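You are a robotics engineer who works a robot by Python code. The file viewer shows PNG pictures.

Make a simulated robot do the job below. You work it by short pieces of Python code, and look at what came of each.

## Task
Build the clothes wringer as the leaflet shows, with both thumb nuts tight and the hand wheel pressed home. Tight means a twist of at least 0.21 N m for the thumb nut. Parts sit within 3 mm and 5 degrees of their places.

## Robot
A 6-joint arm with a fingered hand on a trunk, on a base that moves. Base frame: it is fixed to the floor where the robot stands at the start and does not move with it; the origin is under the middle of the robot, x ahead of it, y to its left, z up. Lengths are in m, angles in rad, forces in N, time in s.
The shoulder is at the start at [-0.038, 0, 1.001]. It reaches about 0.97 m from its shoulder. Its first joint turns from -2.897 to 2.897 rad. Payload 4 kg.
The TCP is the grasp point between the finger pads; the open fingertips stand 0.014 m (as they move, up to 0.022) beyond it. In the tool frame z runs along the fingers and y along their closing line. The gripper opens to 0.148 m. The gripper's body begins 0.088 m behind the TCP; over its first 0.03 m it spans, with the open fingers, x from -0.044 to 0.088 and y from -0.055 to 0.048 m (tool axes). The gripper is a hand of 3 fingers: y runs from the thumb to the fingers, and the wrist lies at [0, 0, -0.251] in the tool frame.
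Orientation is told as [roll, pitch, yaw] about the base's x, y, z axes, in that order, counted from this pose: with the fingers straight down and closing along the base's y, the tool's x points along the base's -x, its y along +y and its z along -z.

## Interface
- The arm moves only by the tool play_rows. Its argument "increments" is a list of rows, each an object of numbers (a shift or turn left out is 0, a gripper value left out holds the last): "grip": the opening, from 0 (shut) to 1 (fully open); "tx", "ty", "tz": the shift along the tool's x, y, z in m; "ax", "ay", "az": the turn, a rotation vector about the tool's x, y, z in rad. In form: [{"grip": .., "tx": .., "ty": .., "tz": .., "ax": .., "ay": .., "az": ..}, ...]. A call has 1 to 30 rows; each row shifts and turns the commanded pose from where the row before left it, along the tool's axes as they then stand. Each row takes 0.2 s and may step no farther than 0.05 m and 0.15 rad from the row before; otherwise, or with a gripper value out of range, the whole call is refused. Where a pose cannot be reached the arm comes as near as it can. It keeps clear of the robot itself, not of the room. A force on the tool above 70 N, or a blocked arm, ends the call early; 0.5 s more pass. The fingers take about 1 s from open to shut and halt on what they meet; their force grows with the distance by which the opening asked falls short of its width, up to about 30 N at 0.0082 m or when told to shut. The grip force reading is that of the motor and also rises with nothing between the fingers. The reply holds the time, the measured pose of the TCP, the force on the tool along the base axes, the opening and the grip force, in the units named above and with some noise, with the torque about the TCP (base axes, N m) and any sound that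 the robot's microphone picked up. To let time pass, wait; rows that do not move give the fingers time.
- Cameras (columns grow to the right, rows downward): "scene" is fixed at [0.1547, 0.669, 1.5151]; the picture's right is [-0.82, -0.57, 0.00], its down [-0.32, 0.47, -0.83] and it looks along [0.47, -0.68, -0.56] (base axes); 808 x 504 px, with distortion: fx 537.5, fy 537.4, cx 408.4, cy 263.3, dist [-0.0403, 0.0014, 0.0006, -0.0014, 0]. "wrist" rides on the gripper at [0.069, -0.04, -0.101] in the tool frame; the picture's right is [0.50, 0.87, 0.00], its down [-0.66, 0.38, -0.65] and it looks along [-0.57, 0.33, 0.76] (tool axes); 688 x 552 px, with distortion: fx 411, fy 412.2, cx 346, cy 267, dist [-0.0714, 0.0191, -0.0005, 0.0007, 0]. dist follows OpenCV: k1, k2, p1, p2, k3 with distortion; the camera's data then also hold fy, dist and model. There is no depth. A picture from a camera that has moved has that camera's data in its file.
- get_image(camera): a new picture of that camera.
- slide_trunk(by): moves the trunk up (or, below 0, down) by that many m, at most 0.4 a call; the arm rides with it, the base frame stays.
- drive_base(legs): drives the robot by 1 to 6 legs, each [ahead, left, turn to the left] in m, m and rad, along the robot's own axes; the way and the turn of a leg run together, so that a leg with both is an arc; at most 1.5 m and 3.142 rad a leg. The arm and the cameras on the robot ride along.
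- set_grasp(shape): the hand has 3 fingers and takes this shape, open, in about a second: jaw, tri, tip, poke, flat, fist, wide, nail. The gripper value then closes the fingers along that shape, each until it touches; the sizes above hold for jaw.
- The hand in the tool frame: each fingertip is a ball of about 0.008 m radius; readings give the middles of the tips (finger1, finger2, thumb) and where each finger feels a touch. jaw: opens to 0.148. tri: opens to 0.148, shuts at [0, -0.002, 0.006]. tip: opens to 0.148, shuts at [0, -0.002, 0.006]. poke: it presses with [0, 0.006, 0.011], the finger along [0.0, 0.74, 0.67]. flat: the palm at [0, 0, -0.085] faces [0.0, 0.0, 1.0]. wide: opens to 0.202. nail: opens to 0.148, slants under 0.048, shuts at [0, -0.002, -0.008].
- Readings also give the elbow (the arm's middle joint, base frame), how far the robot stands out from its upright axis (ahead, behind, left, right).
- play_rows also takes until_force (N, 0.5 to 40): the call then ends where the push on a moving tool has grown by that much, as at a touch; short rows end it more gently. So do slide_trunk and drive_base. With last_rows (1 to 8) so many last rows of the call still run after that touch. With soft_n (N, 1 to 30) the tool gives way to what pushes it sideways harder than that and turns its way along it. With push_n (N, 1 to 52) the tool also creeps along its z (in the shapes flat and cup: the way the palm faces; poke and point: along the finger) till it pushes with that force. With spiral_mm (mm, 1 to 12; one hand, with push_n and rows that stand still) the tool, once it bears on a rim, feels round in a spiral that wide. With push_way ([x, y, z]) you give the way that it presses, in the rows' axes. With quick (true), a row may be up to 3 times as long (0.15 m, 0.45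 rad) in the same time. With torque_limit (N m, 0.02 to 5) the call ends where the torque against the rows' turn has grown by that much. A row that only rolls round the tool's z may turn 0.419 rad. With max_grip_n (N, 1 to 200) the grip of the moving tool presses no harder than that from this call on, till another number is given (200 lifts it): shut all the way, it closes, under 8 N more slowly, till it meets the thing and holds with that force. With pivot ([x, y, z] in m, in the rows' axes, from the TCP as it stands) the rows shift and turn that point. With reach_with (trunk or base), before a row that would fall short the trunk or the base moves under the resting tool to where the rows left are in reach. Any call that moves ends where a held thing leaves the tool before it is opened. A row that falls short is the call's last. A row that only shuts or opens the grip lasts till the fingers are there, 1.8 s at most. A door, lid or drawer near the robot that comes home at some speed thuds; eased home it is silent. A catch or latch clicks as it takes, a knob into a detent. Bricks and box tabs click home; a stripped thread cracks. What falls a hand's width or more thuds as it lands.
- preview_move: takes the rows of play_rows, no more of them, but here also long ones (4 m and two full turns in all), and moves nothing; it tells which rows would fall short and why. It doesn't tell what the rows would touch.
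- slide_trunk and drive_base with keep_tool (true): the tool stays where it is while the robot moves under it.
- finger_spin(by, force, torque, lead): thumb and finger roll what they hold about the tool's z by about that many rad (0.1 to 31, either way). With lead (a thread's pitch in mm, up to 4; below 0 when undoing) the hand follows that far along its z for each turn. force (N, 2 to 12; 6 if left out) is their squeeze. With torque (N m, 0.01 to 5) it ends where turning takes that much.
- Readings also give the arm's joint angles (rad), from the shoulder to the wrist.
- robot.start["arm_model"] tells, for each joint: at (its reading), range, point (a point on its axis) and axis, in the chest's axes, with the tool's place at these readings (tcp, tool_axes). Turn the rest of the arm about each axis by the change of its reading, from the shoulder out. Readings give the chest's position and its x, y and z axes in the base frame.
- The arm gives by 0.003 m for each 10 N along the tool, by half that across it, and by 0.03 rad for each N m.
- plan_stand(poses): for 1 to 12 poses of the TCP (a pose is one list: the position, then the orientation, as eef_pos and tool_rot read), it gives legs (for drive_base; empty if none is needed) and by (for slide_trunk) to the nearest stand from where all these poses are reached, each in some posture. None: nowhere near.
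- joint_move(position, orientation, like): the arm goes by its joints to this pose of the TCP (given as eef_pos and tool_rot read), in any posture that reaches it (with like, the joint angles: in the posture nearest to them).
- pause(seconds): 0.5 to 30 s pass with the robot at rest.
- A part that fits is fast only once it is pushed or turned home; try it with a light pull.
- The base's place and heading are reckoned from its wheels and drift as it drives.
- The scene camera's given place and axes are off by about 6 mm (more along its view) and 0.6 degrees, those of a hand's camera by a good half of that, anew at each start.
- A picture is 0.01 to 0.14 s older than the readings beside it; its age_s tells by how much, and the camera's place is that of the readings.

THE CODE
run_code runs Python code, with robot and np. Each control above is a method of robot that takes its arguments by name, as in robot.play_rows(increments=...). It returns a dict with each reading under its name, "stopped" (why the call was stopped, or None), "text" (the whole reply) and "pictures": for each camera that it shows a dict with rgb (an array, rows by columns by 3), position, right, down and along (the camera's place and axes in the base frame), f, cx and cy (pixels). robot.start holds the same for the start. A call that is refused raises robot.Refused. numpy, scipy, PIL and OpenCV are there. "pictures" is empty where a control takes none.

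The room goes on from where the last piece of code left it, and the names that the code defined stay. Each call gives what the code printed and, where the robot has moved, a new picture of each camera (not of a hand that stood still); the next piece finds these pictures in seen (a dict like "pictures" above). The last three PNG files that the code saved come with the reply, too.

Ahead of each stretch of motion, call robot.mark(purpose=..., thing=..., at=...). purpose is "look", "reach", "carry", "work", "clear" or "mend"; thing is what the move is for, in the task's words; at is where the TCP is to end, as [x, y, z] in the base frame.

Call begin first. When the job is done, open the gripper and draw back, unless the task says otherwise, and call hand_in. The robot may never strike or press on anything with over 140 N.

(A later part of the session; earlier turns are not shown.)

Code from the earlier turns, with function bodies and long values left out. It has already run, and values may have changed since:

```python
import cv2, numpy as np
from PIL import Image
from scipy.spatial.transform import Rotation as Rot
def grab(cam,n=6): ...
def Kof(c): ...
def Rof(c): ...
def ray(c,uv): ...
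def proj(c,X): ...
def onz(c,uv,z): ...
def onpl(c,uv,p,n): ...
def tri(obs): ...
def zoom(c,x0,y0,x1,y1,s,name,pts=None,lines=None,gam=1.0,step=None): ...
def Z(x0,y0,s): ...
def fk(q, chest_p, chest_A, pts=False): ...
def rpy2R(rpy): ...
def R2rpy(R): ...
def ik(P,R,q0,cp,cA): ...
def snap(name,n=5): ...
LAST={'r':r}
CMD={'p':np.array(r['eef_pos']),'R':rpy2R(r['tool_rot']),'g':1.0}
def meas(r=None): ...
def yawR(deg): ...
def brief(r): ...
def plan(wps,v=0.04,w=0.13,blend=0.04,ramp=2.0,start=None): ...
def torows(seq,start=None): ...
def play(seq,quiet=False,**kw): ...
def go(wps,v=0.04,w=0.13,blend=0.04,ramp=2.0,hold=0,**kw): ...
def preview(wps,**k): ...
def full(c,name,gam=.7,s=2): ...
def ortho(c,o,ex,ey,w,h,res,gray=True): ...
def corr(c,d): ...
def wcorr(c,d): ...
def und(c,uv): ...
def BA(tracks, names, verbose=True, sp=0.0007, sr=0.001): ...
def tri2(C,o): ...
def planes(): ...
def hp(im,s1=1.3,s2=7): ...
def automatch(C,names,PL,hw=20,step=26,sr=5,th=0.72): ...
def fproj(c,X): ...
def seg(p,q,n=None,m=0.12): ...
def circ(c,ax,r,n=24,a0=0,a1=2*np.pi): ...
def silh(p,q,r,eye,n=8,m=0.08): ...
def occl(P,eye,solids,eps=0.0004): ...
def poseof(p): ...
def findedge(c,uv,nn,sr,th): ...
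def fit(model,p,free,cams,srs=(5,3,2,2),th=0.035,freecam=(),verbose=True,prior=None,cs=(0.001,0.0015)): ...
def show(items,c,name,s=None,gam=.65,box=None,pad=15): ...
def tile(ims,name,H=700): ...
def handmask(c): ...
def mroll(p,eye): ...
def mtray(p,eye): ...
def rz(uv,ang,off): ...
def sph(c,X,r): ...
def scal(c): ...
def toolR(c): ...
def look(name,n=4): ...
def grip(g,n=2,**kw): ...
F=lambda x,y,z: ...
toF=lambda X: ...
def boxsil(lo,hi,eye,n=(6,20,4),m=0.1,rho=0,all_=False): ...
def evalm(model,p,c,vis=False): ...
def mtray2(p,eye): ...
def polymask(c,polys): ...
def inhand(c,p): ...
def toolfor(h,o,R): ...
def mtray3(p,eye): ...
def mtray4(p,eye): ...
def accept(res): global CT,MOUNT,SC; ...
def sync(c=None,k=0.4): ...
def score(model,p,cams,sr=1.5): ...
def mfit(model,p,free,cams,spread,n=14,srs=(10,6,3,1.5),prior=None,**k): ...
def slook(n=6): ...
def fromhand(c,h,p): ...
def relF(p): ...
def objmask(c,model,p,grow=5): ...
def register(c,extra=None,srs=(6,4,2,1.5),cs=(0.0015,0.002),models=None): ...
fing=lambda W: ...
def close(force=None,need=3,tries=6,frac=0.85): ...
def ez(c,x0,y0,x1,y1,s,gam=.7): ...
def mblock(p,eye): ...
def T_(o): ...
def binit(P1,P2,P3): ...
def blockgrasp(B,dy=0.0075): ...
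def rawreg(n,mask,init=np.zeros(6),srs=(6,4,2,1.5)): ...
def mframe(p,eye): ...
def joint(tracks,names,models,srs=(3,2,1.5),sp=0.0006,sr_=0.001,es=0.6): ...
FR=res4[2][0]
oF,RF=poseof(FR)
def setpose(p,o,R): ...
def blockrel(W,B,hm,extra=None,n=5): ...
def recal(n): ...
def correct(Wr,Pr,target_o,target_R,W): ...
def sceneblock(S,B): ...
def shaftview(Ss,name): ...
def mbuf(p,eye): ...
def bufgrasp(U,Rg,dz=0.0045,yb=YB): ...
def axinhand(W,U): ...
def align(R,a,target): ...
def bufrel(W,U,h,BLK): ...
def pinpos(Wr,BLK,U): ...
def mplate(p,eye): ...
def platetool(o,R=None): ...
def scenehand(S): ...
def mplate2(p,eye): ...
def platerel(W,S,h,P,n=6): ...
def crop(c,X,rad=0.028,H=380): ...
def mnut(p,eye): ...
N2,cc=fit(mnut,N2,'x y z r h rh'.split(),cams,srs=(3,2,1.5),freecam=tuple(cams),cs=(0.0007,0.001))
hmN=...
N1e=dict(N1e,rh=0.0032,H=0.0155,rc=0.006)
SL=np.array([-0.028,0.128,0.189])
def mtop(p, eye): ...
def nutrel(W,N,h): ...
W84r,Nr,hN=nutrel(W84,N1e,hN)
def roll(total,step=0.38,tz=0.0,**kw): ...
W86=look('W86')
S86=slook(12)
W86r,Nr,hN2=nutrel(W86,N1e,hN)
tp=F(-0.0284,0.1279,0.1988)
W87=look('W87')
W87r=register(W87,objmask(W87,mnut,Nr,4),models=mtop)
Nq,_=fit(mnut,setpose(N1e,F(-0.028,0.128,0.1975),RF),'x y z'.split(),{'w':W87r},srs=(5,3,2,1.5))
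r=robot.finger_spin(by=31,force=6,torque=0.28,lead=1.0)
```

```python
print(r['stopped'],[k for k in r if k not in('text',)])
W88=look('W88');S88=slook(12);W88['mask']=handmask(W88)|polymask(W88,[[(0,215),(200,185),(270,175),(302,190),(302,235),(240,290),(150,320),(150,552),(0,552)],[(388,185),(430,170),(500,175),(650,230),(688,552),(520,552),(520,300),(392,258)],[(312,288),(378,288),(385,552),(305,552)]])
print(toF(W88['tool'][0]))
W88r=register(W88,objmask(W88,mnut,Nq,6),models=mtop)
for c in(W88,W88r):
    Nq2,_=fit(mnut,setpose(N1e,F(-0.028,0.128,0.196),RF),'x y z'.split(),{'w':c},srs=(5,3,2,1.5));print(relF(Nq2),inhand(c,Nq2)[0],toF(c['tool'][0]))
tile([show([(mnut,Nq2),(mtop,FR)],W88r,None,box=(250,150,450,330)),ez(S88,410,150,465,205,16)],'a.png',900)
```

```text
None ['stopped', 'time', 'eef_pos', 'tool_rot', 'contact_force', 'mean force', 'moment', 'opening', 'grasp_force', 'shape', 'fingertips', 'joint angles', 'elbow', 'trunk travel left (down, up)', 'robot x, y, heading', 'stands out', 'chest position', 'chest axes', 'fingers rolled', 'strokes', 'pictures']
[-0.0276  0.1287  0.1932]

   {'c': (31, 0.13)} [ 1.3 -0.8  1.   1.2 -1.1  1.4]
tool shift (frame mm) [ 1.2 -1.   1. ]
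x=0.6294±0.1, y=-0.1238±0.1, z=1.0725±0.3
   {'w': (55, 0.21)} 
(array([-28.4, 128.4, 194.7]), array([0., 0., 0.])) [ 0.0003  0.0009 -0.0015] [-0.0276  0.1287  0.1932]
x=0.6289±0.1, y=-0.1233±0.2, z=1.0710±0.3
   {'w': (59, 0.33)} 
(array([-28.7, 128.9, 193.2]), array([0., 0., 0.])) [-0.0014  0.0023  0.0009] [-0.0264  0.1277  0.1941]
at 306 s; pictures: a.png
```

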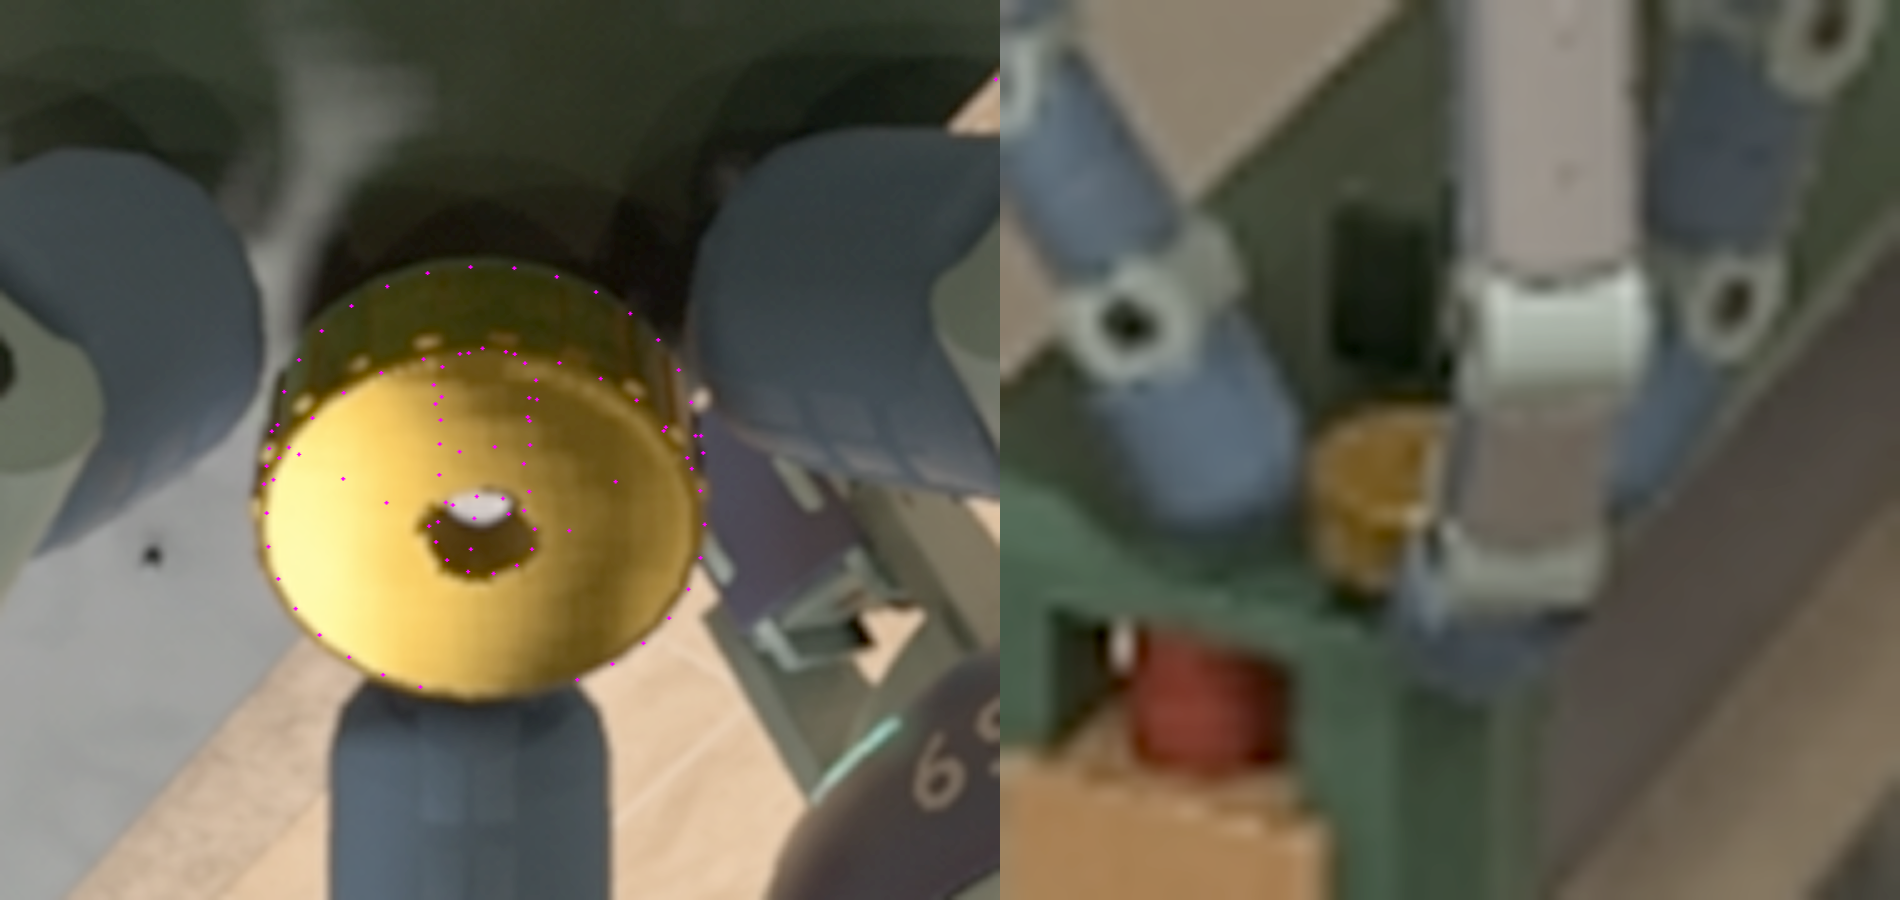

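```python
CMD['g']=0.21
r=play([(F(-0.0281,0.1281,0.1952),align(CMD['R']@Rot.from_rotvec([0,0,-0.14]).as_matrix(),np.array([0,0,1.]),-RF[:,2]),0.27)],quiet=True)
r=roll(-3.7,0.415)
r=grip(0.0,2,max_grip_n=20)
r=roll(3.0,0.12,tz=0.0004,torque_limit=0.1)
```

```text
t 308.9 pos [0.6299, -0.1243, 1.0737] rpy° [  0.06  -0.63 -34.95] F [0.2, 0.5, 0.2] M [0.0, 0.01, 0.0] open 0.0395 gf 0.0 stop None
    fingertips: [[0.0246, 0.0145, 0.0064], [-0.0236, 0.0133, 0.0058], [-0.0004, -0.0286, 0.006]] | joint angles: [0.346, -0.026, 0.0, 1.979, 0.058, 1.033, -1.328] | joints allow a turn about the tool's z of: [4.189, -1.571]
   TCP in frame [-27.9 127.8 195.9]
t 310.3 pos [0.6297, -0.1245, 1.0728] rpy° [ -0.06  -0.57 -35.18] F [-0.4, 0.7, 0.5] M [0.02, 0.01, 0.01] open 0.0232 gf 14.0 stop None
    mean force: [-0.26, -0.05, 0.17] | fingertips: [[0.0157, 0.0087, 0.0052], [-0.0163, 0.009, 0.0042], [-0.0005, -0.0182, 0.0057]] | touch: [[0.0107, 0.0066, 0.0046], [-0.0123, 0.0072, 0.0053], [-0.0015, -0.0128, 0.0056]] | joint angles: [0.346, -0.026, 0.0, 1.981, 0.058, 1.033, -1.325] | joints allow a turn about the tool's z of: [4.189, -1.571]
t 315.3 pos [0.6301, -0.1219, 1.0715] rpy° [   0.63    0.52 -176.01] F [0.3, -0.3, -0.1] M [-0.01, -0.01, 0.08] open 0.023 gf 20.0 stop stopped in row 21: the torque grew by the amount asked; the commanded pose is now the measured one
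    fingertips: [[0.0142, 0.0082, 0.0049], [-0.0163, 0.009, 0.0042], [-0.0005, -0.0182, 0.0057]] | touch: [[0.0114, 0.0075, 0.0053], [-0.0115, 0.0063, 0.0048], [-0.001, -0.0127, 0.0047]] | joint angles: [0.339, -0.026, 0.0, 1.981, 0.052, 1.03, 1.138] | joints allow a turn about the tool's z of: [1.745, -4.014] | stopped in row 21: the torque grew by the amount asked; the commanded pose is now the measured one
   TCP in frame [-27.4 130.1 193.7]
at 315 s; pictures: scene, wrist
```

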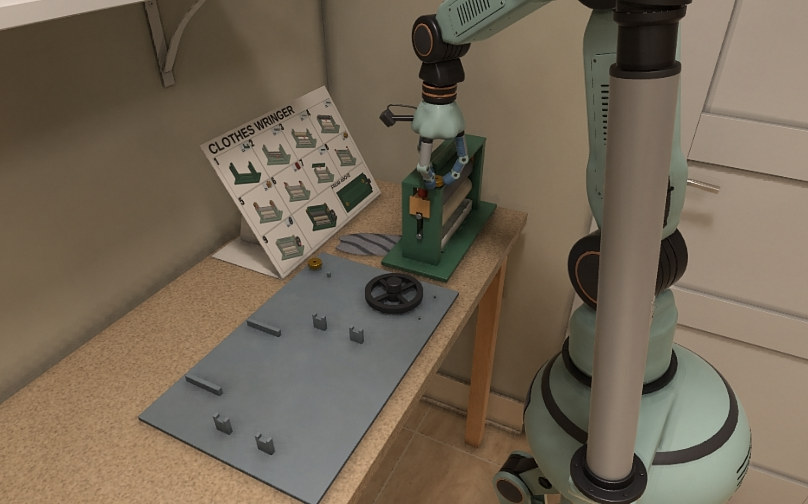

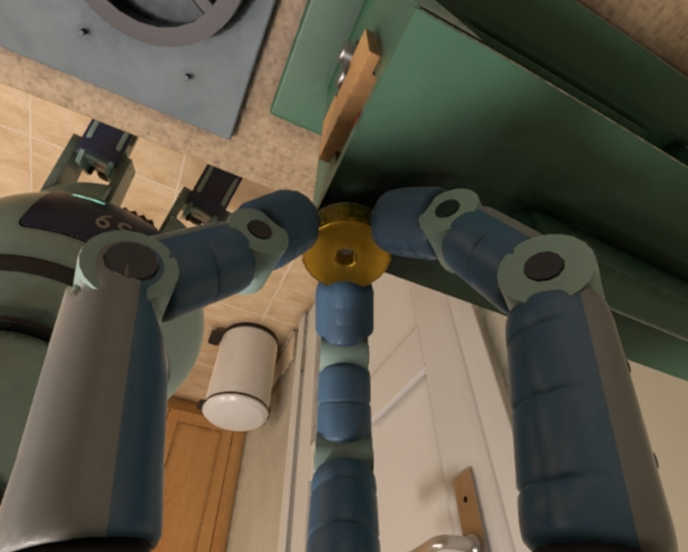

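```python
r=roll(1.2,0.04,torque_limit=0.18)
def torque(n=4):
    M=[]
    for i in range(n):
        r=robot.pause(seconds=0.5);M.append(r['moment'][2])
    LAST['r']=r;return M
print(torque(2))
```

```text
t 323.4 pos [0.6305, -0.1247, 1.0711] rpy° [  0.     0.8  129.37] F [2.0, 0.4, 0.9] M [-0.04, -0.03, 0.23] open 0.0234 gf 20.2 stop stopped in row 25: the torque grew by the amount asked; the commanded pose is now the measured one
    fingertips: [[0.0142, 0.0082, 0.0049], [-0.0158, 0.0095, 0.0054], [-0.0005, -0.0163, 0.005]] | touch: [[0.0116, 0.0081, 0.0056], [-0.012, 0.0074, 0.0047], [-0.0006, -0.0116, 0.0055]] | joint angles: [0.339, -0.024, 0.0, 1.979, 0.052, 1.028, 2.093] | joints allow a turn about the tool's z of: [0.873, -5.061] | stopped in row 25: the torque grew by the amount asked; the commanded pose is now the measured one
   TCP in frame [-27.4 127.3 193.3]
[0.24, 0.28]
at 324 s; pictures: scene, wrist
```

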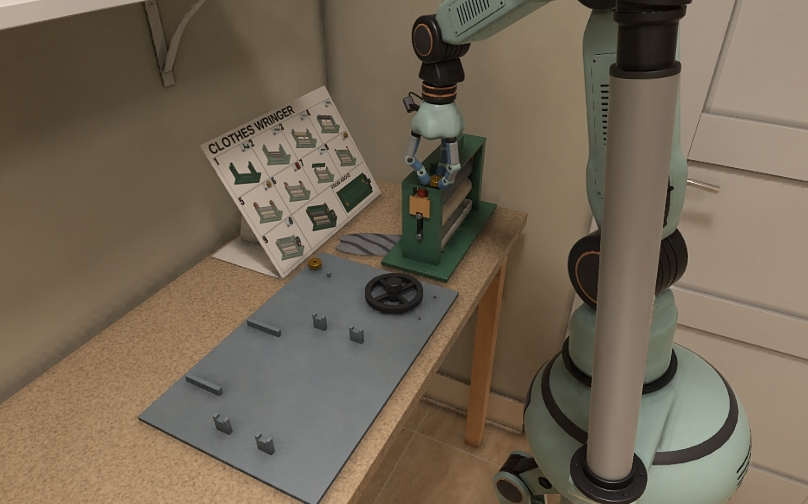

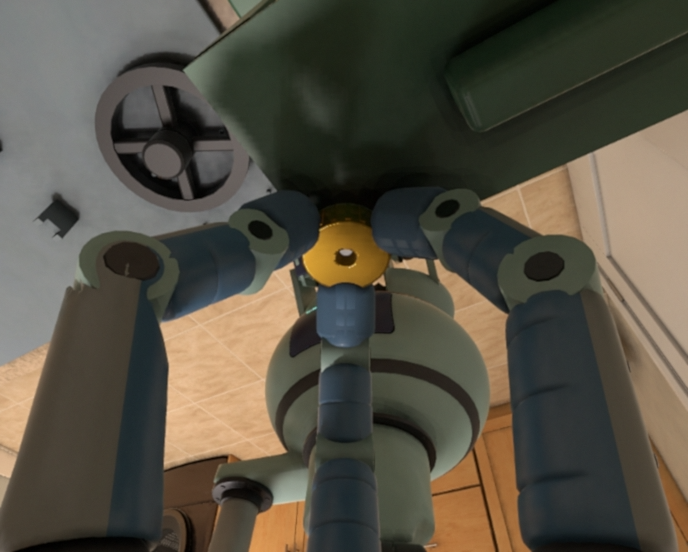

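```python
r=roll(0.26,0.04,torque_limit=0.09)
print(torque(2))
```

```text
t 326.7 pos [0.6305, -0.1248, 1.0711] rpy° [  0.     1.15 114.82] F [1.9, -2.6, -0.1] M [-0.02, 0.03, 0.32] open 0.0234 gf 20.1 stop None
    fingertips: [[0.0163, 0.0085, 0.0052], [-0.0158, 0.0095, 0.0054], [-0.0005, -0.0163, 0.005]] | touch: [[0.011, 0.0087, 0.0048], [-0.012, 0.0079, 0.0051], [-0.0009, -0.0127, 0.0047]] | joint angles: [0.335, -0.024, 0.0, 1.981, 0.044, 1.026, 2.356] | joints allow a turn about the tool's z of: [0.524, -5.236]
   TCP in frame [-27.4 127.2 193.3]
[0.34, 0.32]
at 328 s; pictures: scene, wrist
```

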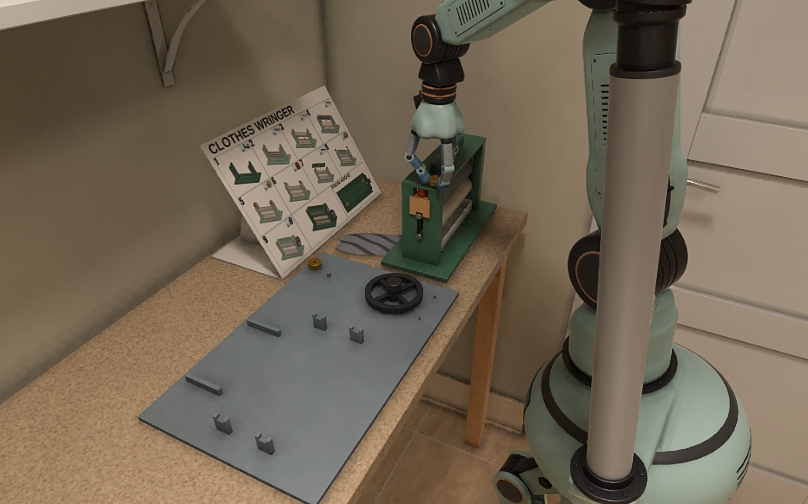

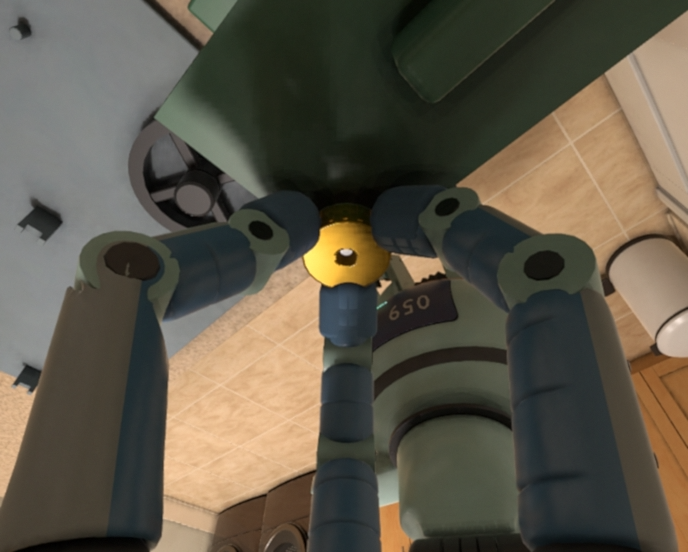

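```python
robot.mark(purpose='clear',thing='first thumb nut',at=F(-0.028,0.135,0.228).round(4).tolist())
r=play([(CMD['p'],CMD['R'],0.25),(CMD['p']+[0,0,0.002],CMD['R'],0.33),(CMD['p']+[0,0,0.012],CMD['R'],0.33)],quiet=True,max_grip_n=6)
oN=np.array([0.8277,0.0228,0.8871]);Rg=RF@yawR(-95);pN=oN-RF[:,2]*0.0047-Rg@[0,0,0.006]
robot.mark(purpose='reach',thing='second thumb nut',at=pN.round(4).tolist())
wps=[(F(-0.026,0.14,0.228),RF@yawR(125)),(F(0.04,0.22,0.205),RF@yawR(180)),(pN+[-0.015,0,0.095],RF@yawR(245)),(pN+[0,0,0.045],Rg)]
r=go(wps,v=0.04,w=0.14,blend=0.05,ramp=1.5)
W89=look('W89');W89['mask']=handmask(W89);N2=dict(N2,rh=0.0032,H=0.0145,rc=0.006)
N2b,_=fit(mnut,N2,'x y z'.split(),{'w':W89},srs=(6,4,2,1.5));N2c,_=fit(mnut,dict(N2b,z=0.8873),'x y'.split(),{'w':W89},srs=(3,2,1.5))
print(CMD['p']-W89['tool'][0])
show([(mnut,N2b)],W89,'a.png')
```

```text
t 334.2 pos [0.8291, 0.0249, 0.9361] rpy° [  0.4   -0.52 -86.06] F [0.3, -0.1, -0.6] M [0.04, 0.0, 0.01] open 0.0501 gf 0.1 stop None
    fingertips: [[0.0278, 0.0155, 0.0057], [-0.0269, 0.0163, 0.0067], [0.0002, -0.0328, 0.0055]] | joint angles: [-0.044, 0.571, 0.0, 1.457, -0.017, 0.953, -0.014] | joints allow a turn about the tool's z of: [2.967, -2.967]
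x=0.8279±0.1, y=0.0222±0.2, z=0.8865±0.4
   {'w': (65, 0.19)} 
x=0.8277±0.1, y=0.0226±0.1
   {'w': (66, 0.24)} 
[-0.0011 -0.0009 -0.0022]
at 334 s; pictures: scene, wrist, a.png
```

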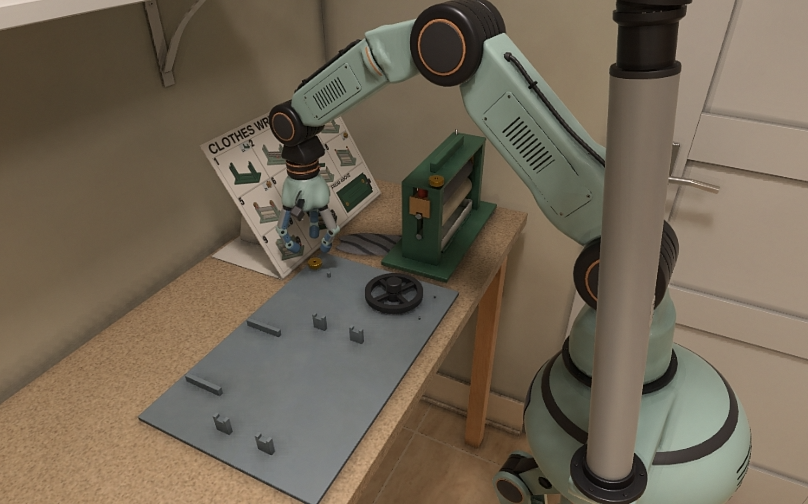

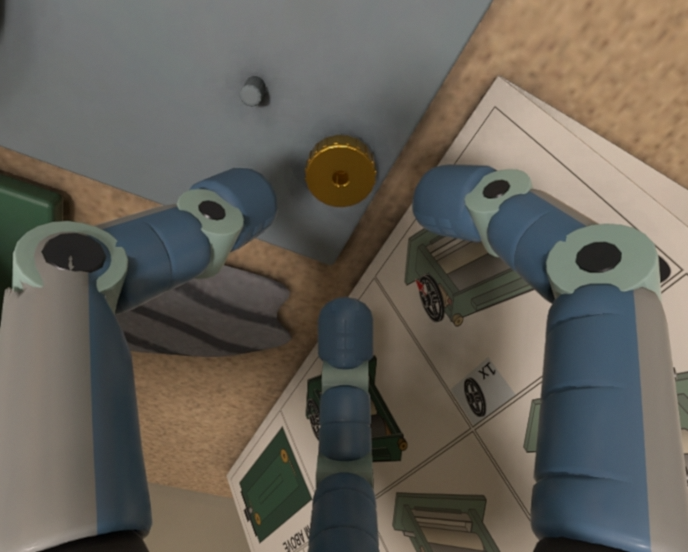

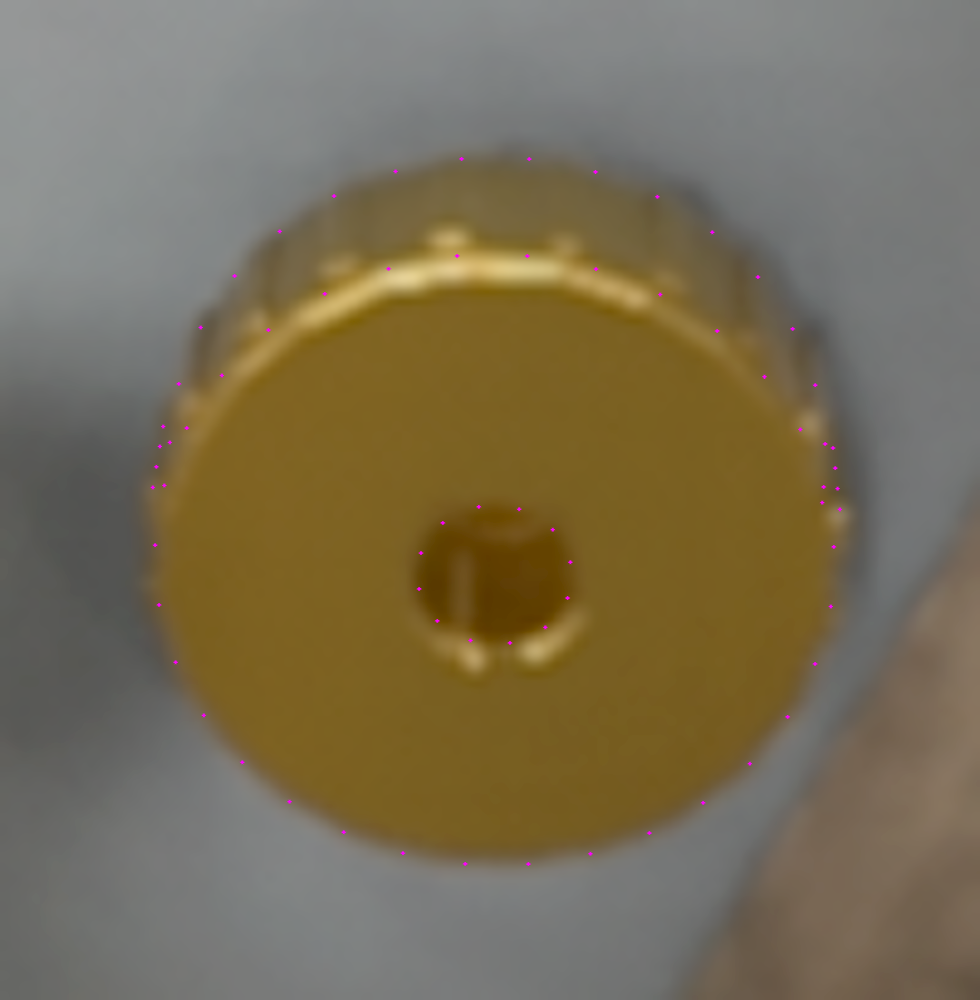

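```python
oN=np.array([0.8277,0.0226,0.8872]);off=CMD['p']-W89['tool'][0]
pN=oN-RF[:,2]*0.0045-Rg@[0,0,0.006]+off*[0.6,0.2,0.9]
r=go([(pN+[0,0,0.018],Rg),(pN,Rg)],v=0.018,ramp=1.5,until_force=4)
W90=look('W90');W90['mask']=handmask(W90)
N2d,_=fit(mnut,N2b,'x y z'.split(),{'w':W90},srs=(6,4,2,1.5));hN=inhand(W90,N2d);print(hN[0])
assert np.hypot(*hN[0][:2])<0.0022 and abs(hN[0][2]-0.0013)<0.0018 and not r['stopped']
r=close(6,frac=0.55)
W91=look('W91');W91['mask']=hmN
N2e,_=fit(mnut,N2d,'x y z rx ry'.split(),{'w':W91},srs=(4,3,2,1.5));print(axinhand(W91,N2e))
show([(mnut,N2e)],W91,'a.png',pad=40)
```

```text
t 336.5 pos [0.8287, 0.0225, 0.887] rpy° [  0.4   -0.52 -86.12] F [-1.2, -0.4, 0.4] M [-0.01, 0.03, 0.0] open 0.0501 gf 0.0 stop None
    fingertips: [[0.0278, 0.0155, 0.0057], [-0.0269, 0.0163, 0.0067], [0.0002, -0.0328, 0.0055]] | joint angles: [-0.044, 0.637, 0.0, 1.484, -0.019, 0.859, -0.01] | joints allow a turn about the tool's z of: [2.967, -2.967]
x=0.8276±0.1, y=0.0219±0.2, z=0.8864±0.3
   {'w': (69, 0.25)} 
[-0.0003 -0.0009  0.0006]
t 338.3 pos [0.8287, 0.0225, 0.887] rpy° [  0.4   -0.52 -86.12] F [0.6, -0.3, 0.2] M [-0.01, -0.02, 0.01] open 0.0242 gf 5.0 stop None
    mean force: [-0.09, 0.01, 0.36] | fingertips: [[0.0163, 0.0104, 0.0055], [-0.0162, 0.0106, 0.0063], [-0.0006, -0.0197, 0.006]] | touch: [[0.0116, 0.0045, 0.0055], [-0.0112, 0.0044, 0.0063], [0.0002, -0.0137, 0.0059]] | joint angles: [-0.044, 0.637, 0.0, 1.485, -0.019, 0.859, -0.01] | joints allow a turn about the tool's z of: [2.967, -2.967]
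x=0.8277±0.2, y=0.0225±0.2, z=0.8873±0.4, rx=1.13°±0.62, ry=0.45°±0.65
   {'w': (41, 0.17)} 
(array([ 0.0002, -0.0008, -0.0003]), array([ 0.0279, -0.0136,  0.9995]))
at 338 s; pictures: scene, wrist, a.png
```

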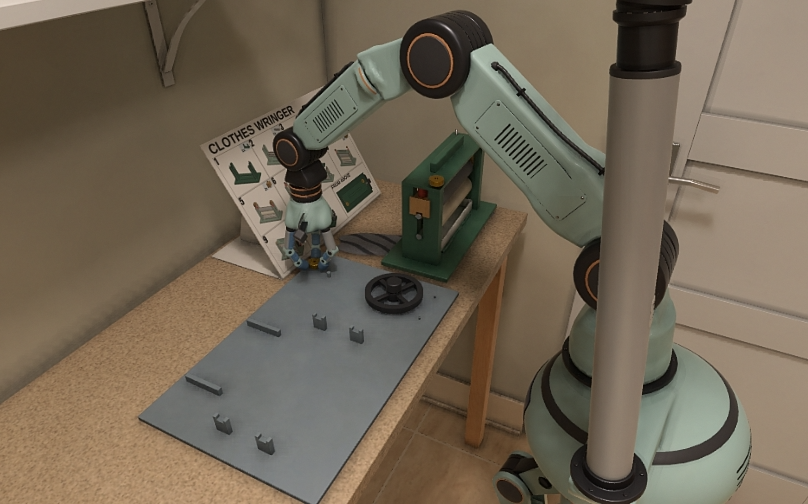

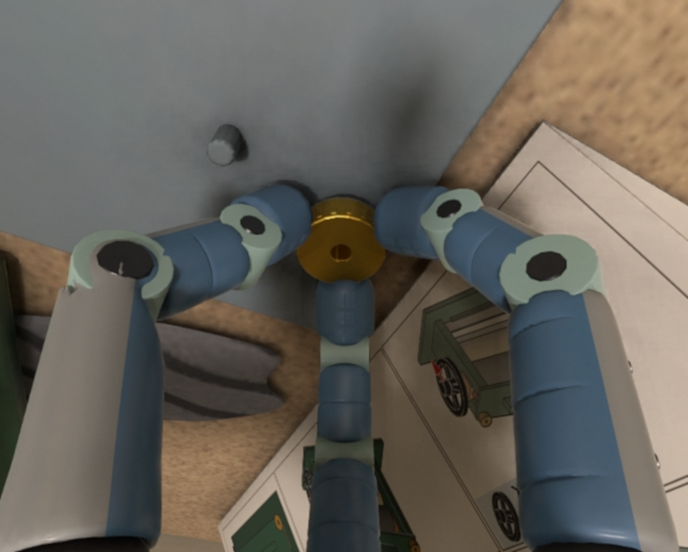

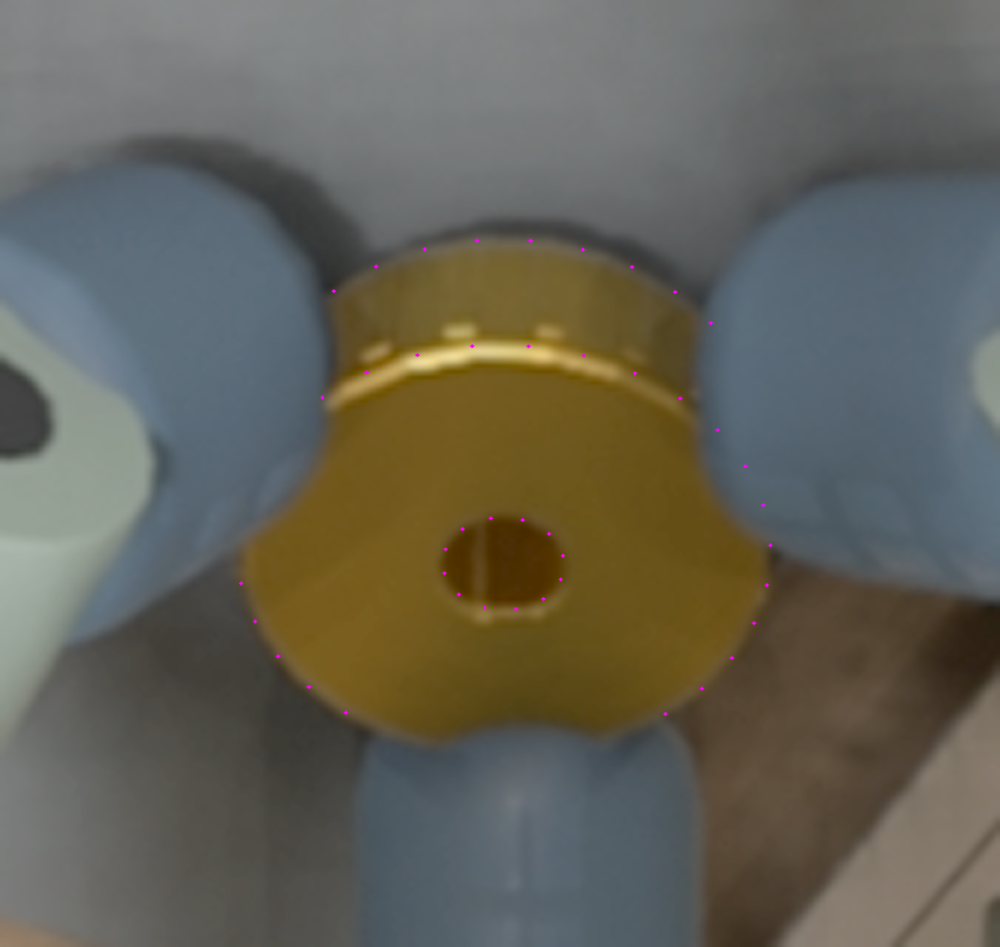

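```python
tN=np.array([0.0,-0.0005,0.0001]);SR=np.array([0.028,-0.128,0.189])
RN=RF@yawR(10);tp=F(SR[0],SR[1],0.224)-RN@tN
wps=[(CMD['p']+[-0.005,0,0.035],None),(F(0.1,0.19,0.17),RF@yawR(-75)),(F(0.06,0.1,0.235),RF@yawR(-45)),(F(0.03,-0.09,0.235),RN),(tp,RN)]
preview(wps)
robot.mark(purpose='carry',thing='second thumb nut',at=F(SR[0],SR[1],0.2).round(4).tolist())
r=go(wps,v=0.036,w=0.14,blend=0.05,hold=1)
W92=look('W92');S92=slook(10);hN=inhand(W91,N2e)
W92r,Nr,hN=nutrel(W92,N2e,hN);print(toF(W92['tool'][0]))
tile([show([(mnut,Nr),(mtop,FR)],W92r,None,box=(220,20,480,320)),show([(mnut,dict(Nr,col=1)),(mtop,FR)],S92,None,box=(430,90,490,160))],'a.png',1000)
```

```text
every row is in reach
fingertips at the last pose, as now bent (base frame): [[0.704, -0.362, 1.098], [0.735, -0.352, 1.098], [0.729, -0.386, 1.098]]
t 342.9 pos [0.7234, -0.3673, 1.1049] rpy° [-0.06 -0.46 18.68] F [-0.7, -0.3, -1.2] M [0.02, 0.01, -0.02] open 0.0237 gf 4.8 stop None
    fingertips: [[0.016, 0.0084, 0.0057], [-0.0167, 0.0093, 0.0053], [0.0, -0.0213, 0.0064]] | touch: [[0.0121, 0.0048, 0.0063], [-0.0119, 0.005, 0.0058], [0.0003, -0.0148, 0.0055]] | joint angles: [0.707, 0.518, 0.0, 1.103, 0.108, 1.398, -2.616] | joints allow a turn about the tool's z of: [5.585, -0.349]
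x=0.7248±0.2, y=-0.3674±0.2, z=1.1032±0.4, rx=0.45°±0.65, ry=0.38°±0.72
   {'h': (39, 0.2)} 

   {'c': (170, 0.24)} [ 1.6 -1.1 -0.5  2.7  3.2  1.2]
tool shift (frame mm) [ 1.1 -0.9 -0.5]
top [  26.6 -128.9  221.7] bottom [  26.4 -128.8  207.2] axis [ 0.014 -0.007  1.   ] in hand [-0.0012 -0.0008  0.0012] TCP [  25.3 -128.3  222.9]
[ 0.0243 -0.1274  0.2234]
at 343 s; pictures: scene, wrist, a.png
```

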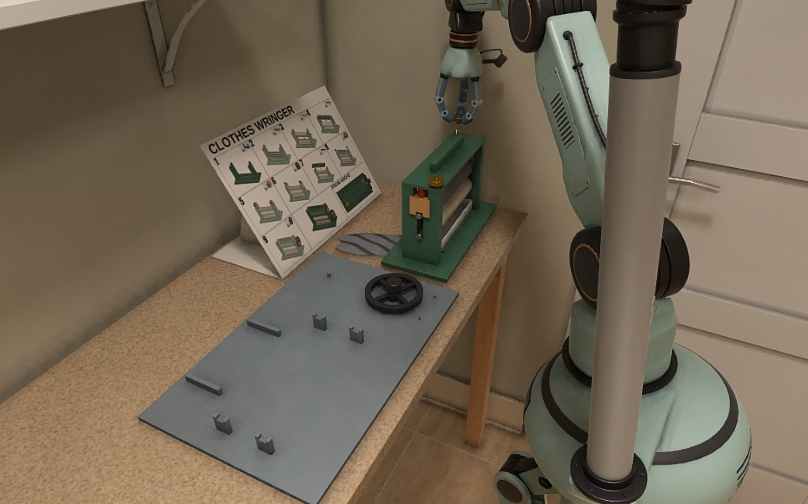

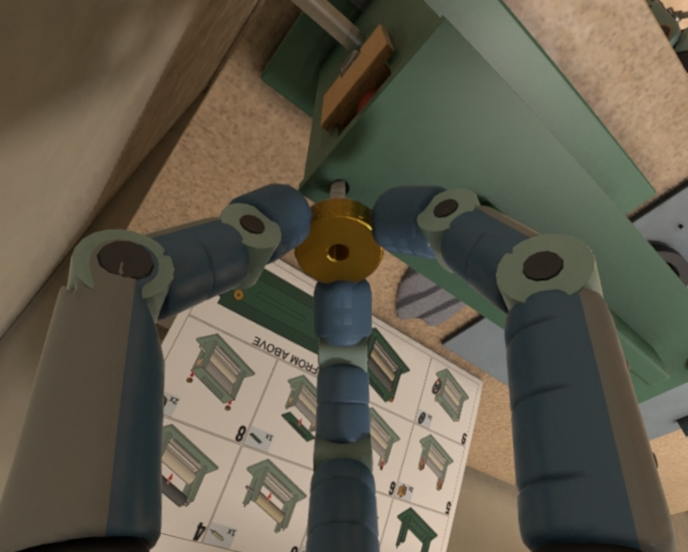

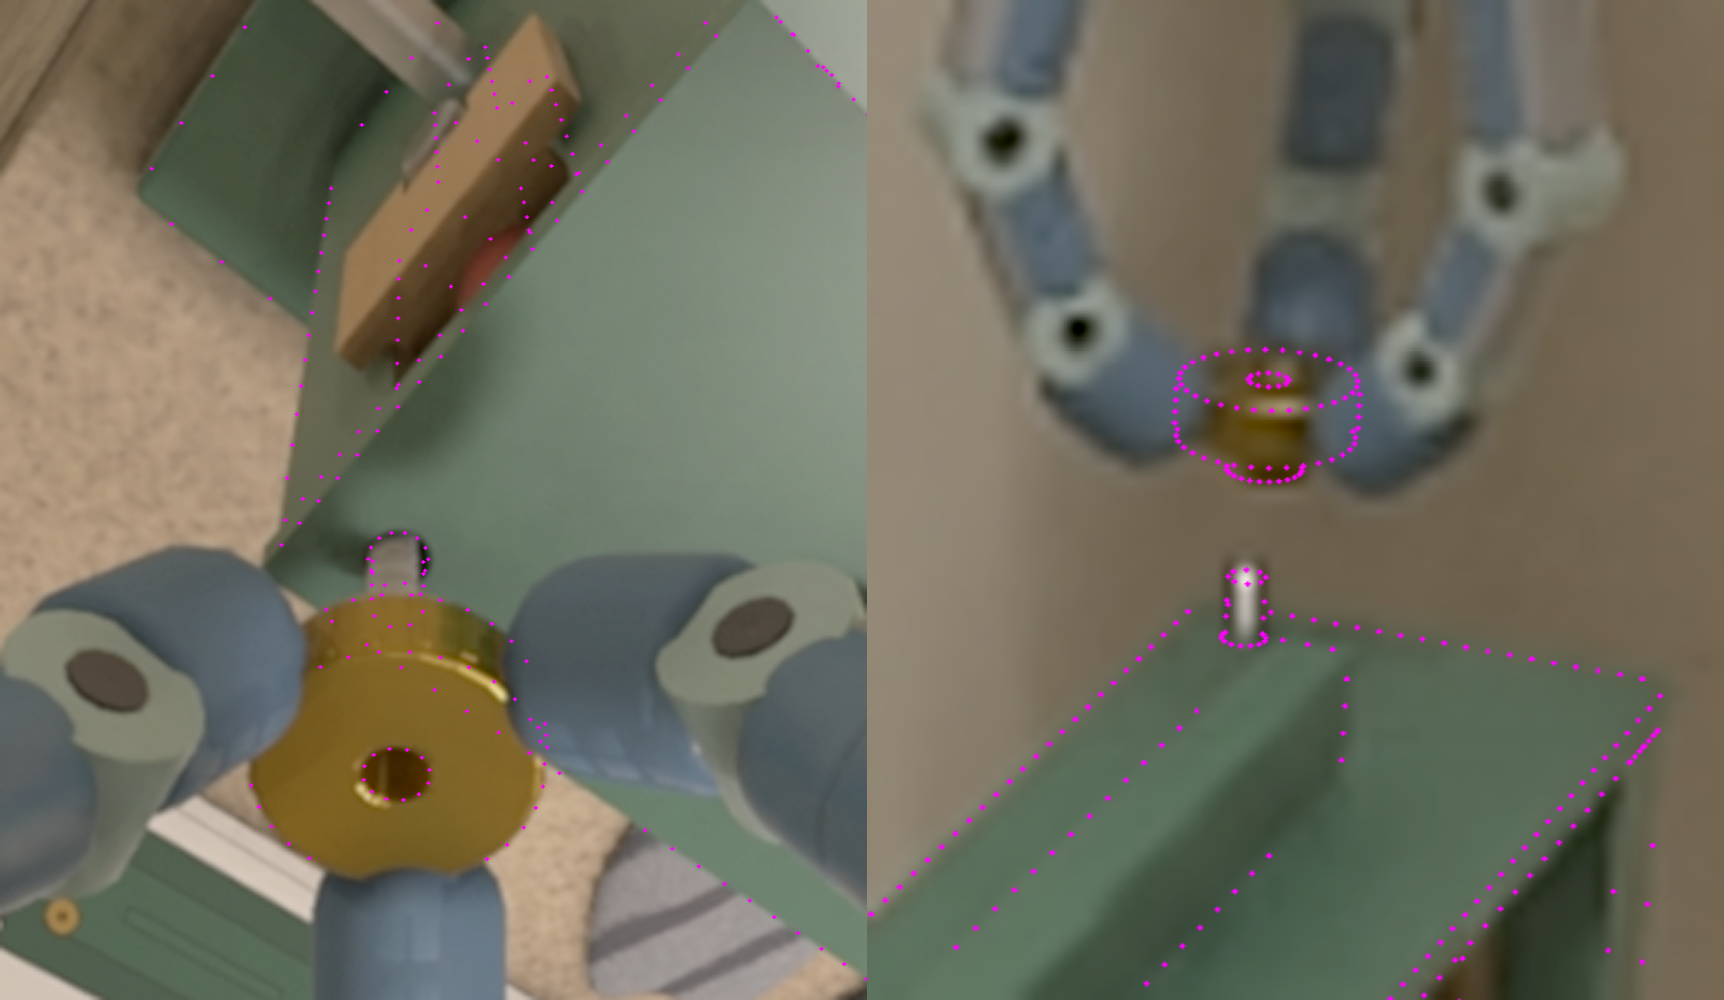

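```python
d=np.array([0.0019,0.0005,-0.0155])
r=go([(CMD['p']+RF@(d*[1,1,.5]),None),(CMD['p']+RF@d,None)],v=0.008,ramp=1,hold=1)
W93=look('W93');S93=slook(12)
W93r,Nr,hN=nutrel(W93,N2e,hN);print(toF(W93['tool'][0]))
tile([show([(mnut,Nr),(mtop,FR)],W93r,None,box=(220,20,480,320)),show([(mnut,dict(Nr,col=1)),(mtop,FR)],S93,None,box=(435,100,485,150))],'a.png',1000)
Image.fromarray(ez(W93,260,0,400,100,10)).save('b.png')
```

```text
t 344.1 pos [0.7256, -0.3662, 1.0889] rpy° [-0.06 -0.46 18.68] F [-0.1, 0.1, -0.5] M [-0.02, 0.01, 0.0] open 0.0236 gf 4.3 stop None
    fingertips: [[0.016, 0.0084, 0.0057], [-0.0162, 0.0087, 0.0047], [-0.0001, -0.0201, 0.0063]] | touch: [[0.0123, 0.0037, 0.0059], [-0.0123, 0.0043, 0.0047], [-0.0002, -0.0144, 0.0052]] | joint angles: [0.702, 0.524, 0.0, 1.136, 0.106, 1.358, -2.613] | joints allow a turn about the tool's z of: [5.585, -0.349]
x=0.7262±0.3, y=-0.3669±0.3, z=1.0883±0.5, rx=0.39°±0.61, ry=1.43°±0.65
   {'h': (39, 0.18)} 

   {'c': (149, 0.24)} [ 1.3 -0.9 -0.6  3.2  2.1  0.2]
tool shift (frame mm) [ 0.9 -0.7 -0.5]
top [  27.9 -128.3  206.8] bottom [  27.8 -128.4  192.3] axis [0.011 0.011 1.   ] in hand [-0.0006 -0.0008  0.0006] TCP [  27.3 -127.6  207.4]
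[ 0.0263 -0.1269  0.2079]
at 344 s; pictures: scene, wrist, a.png, b.png
```

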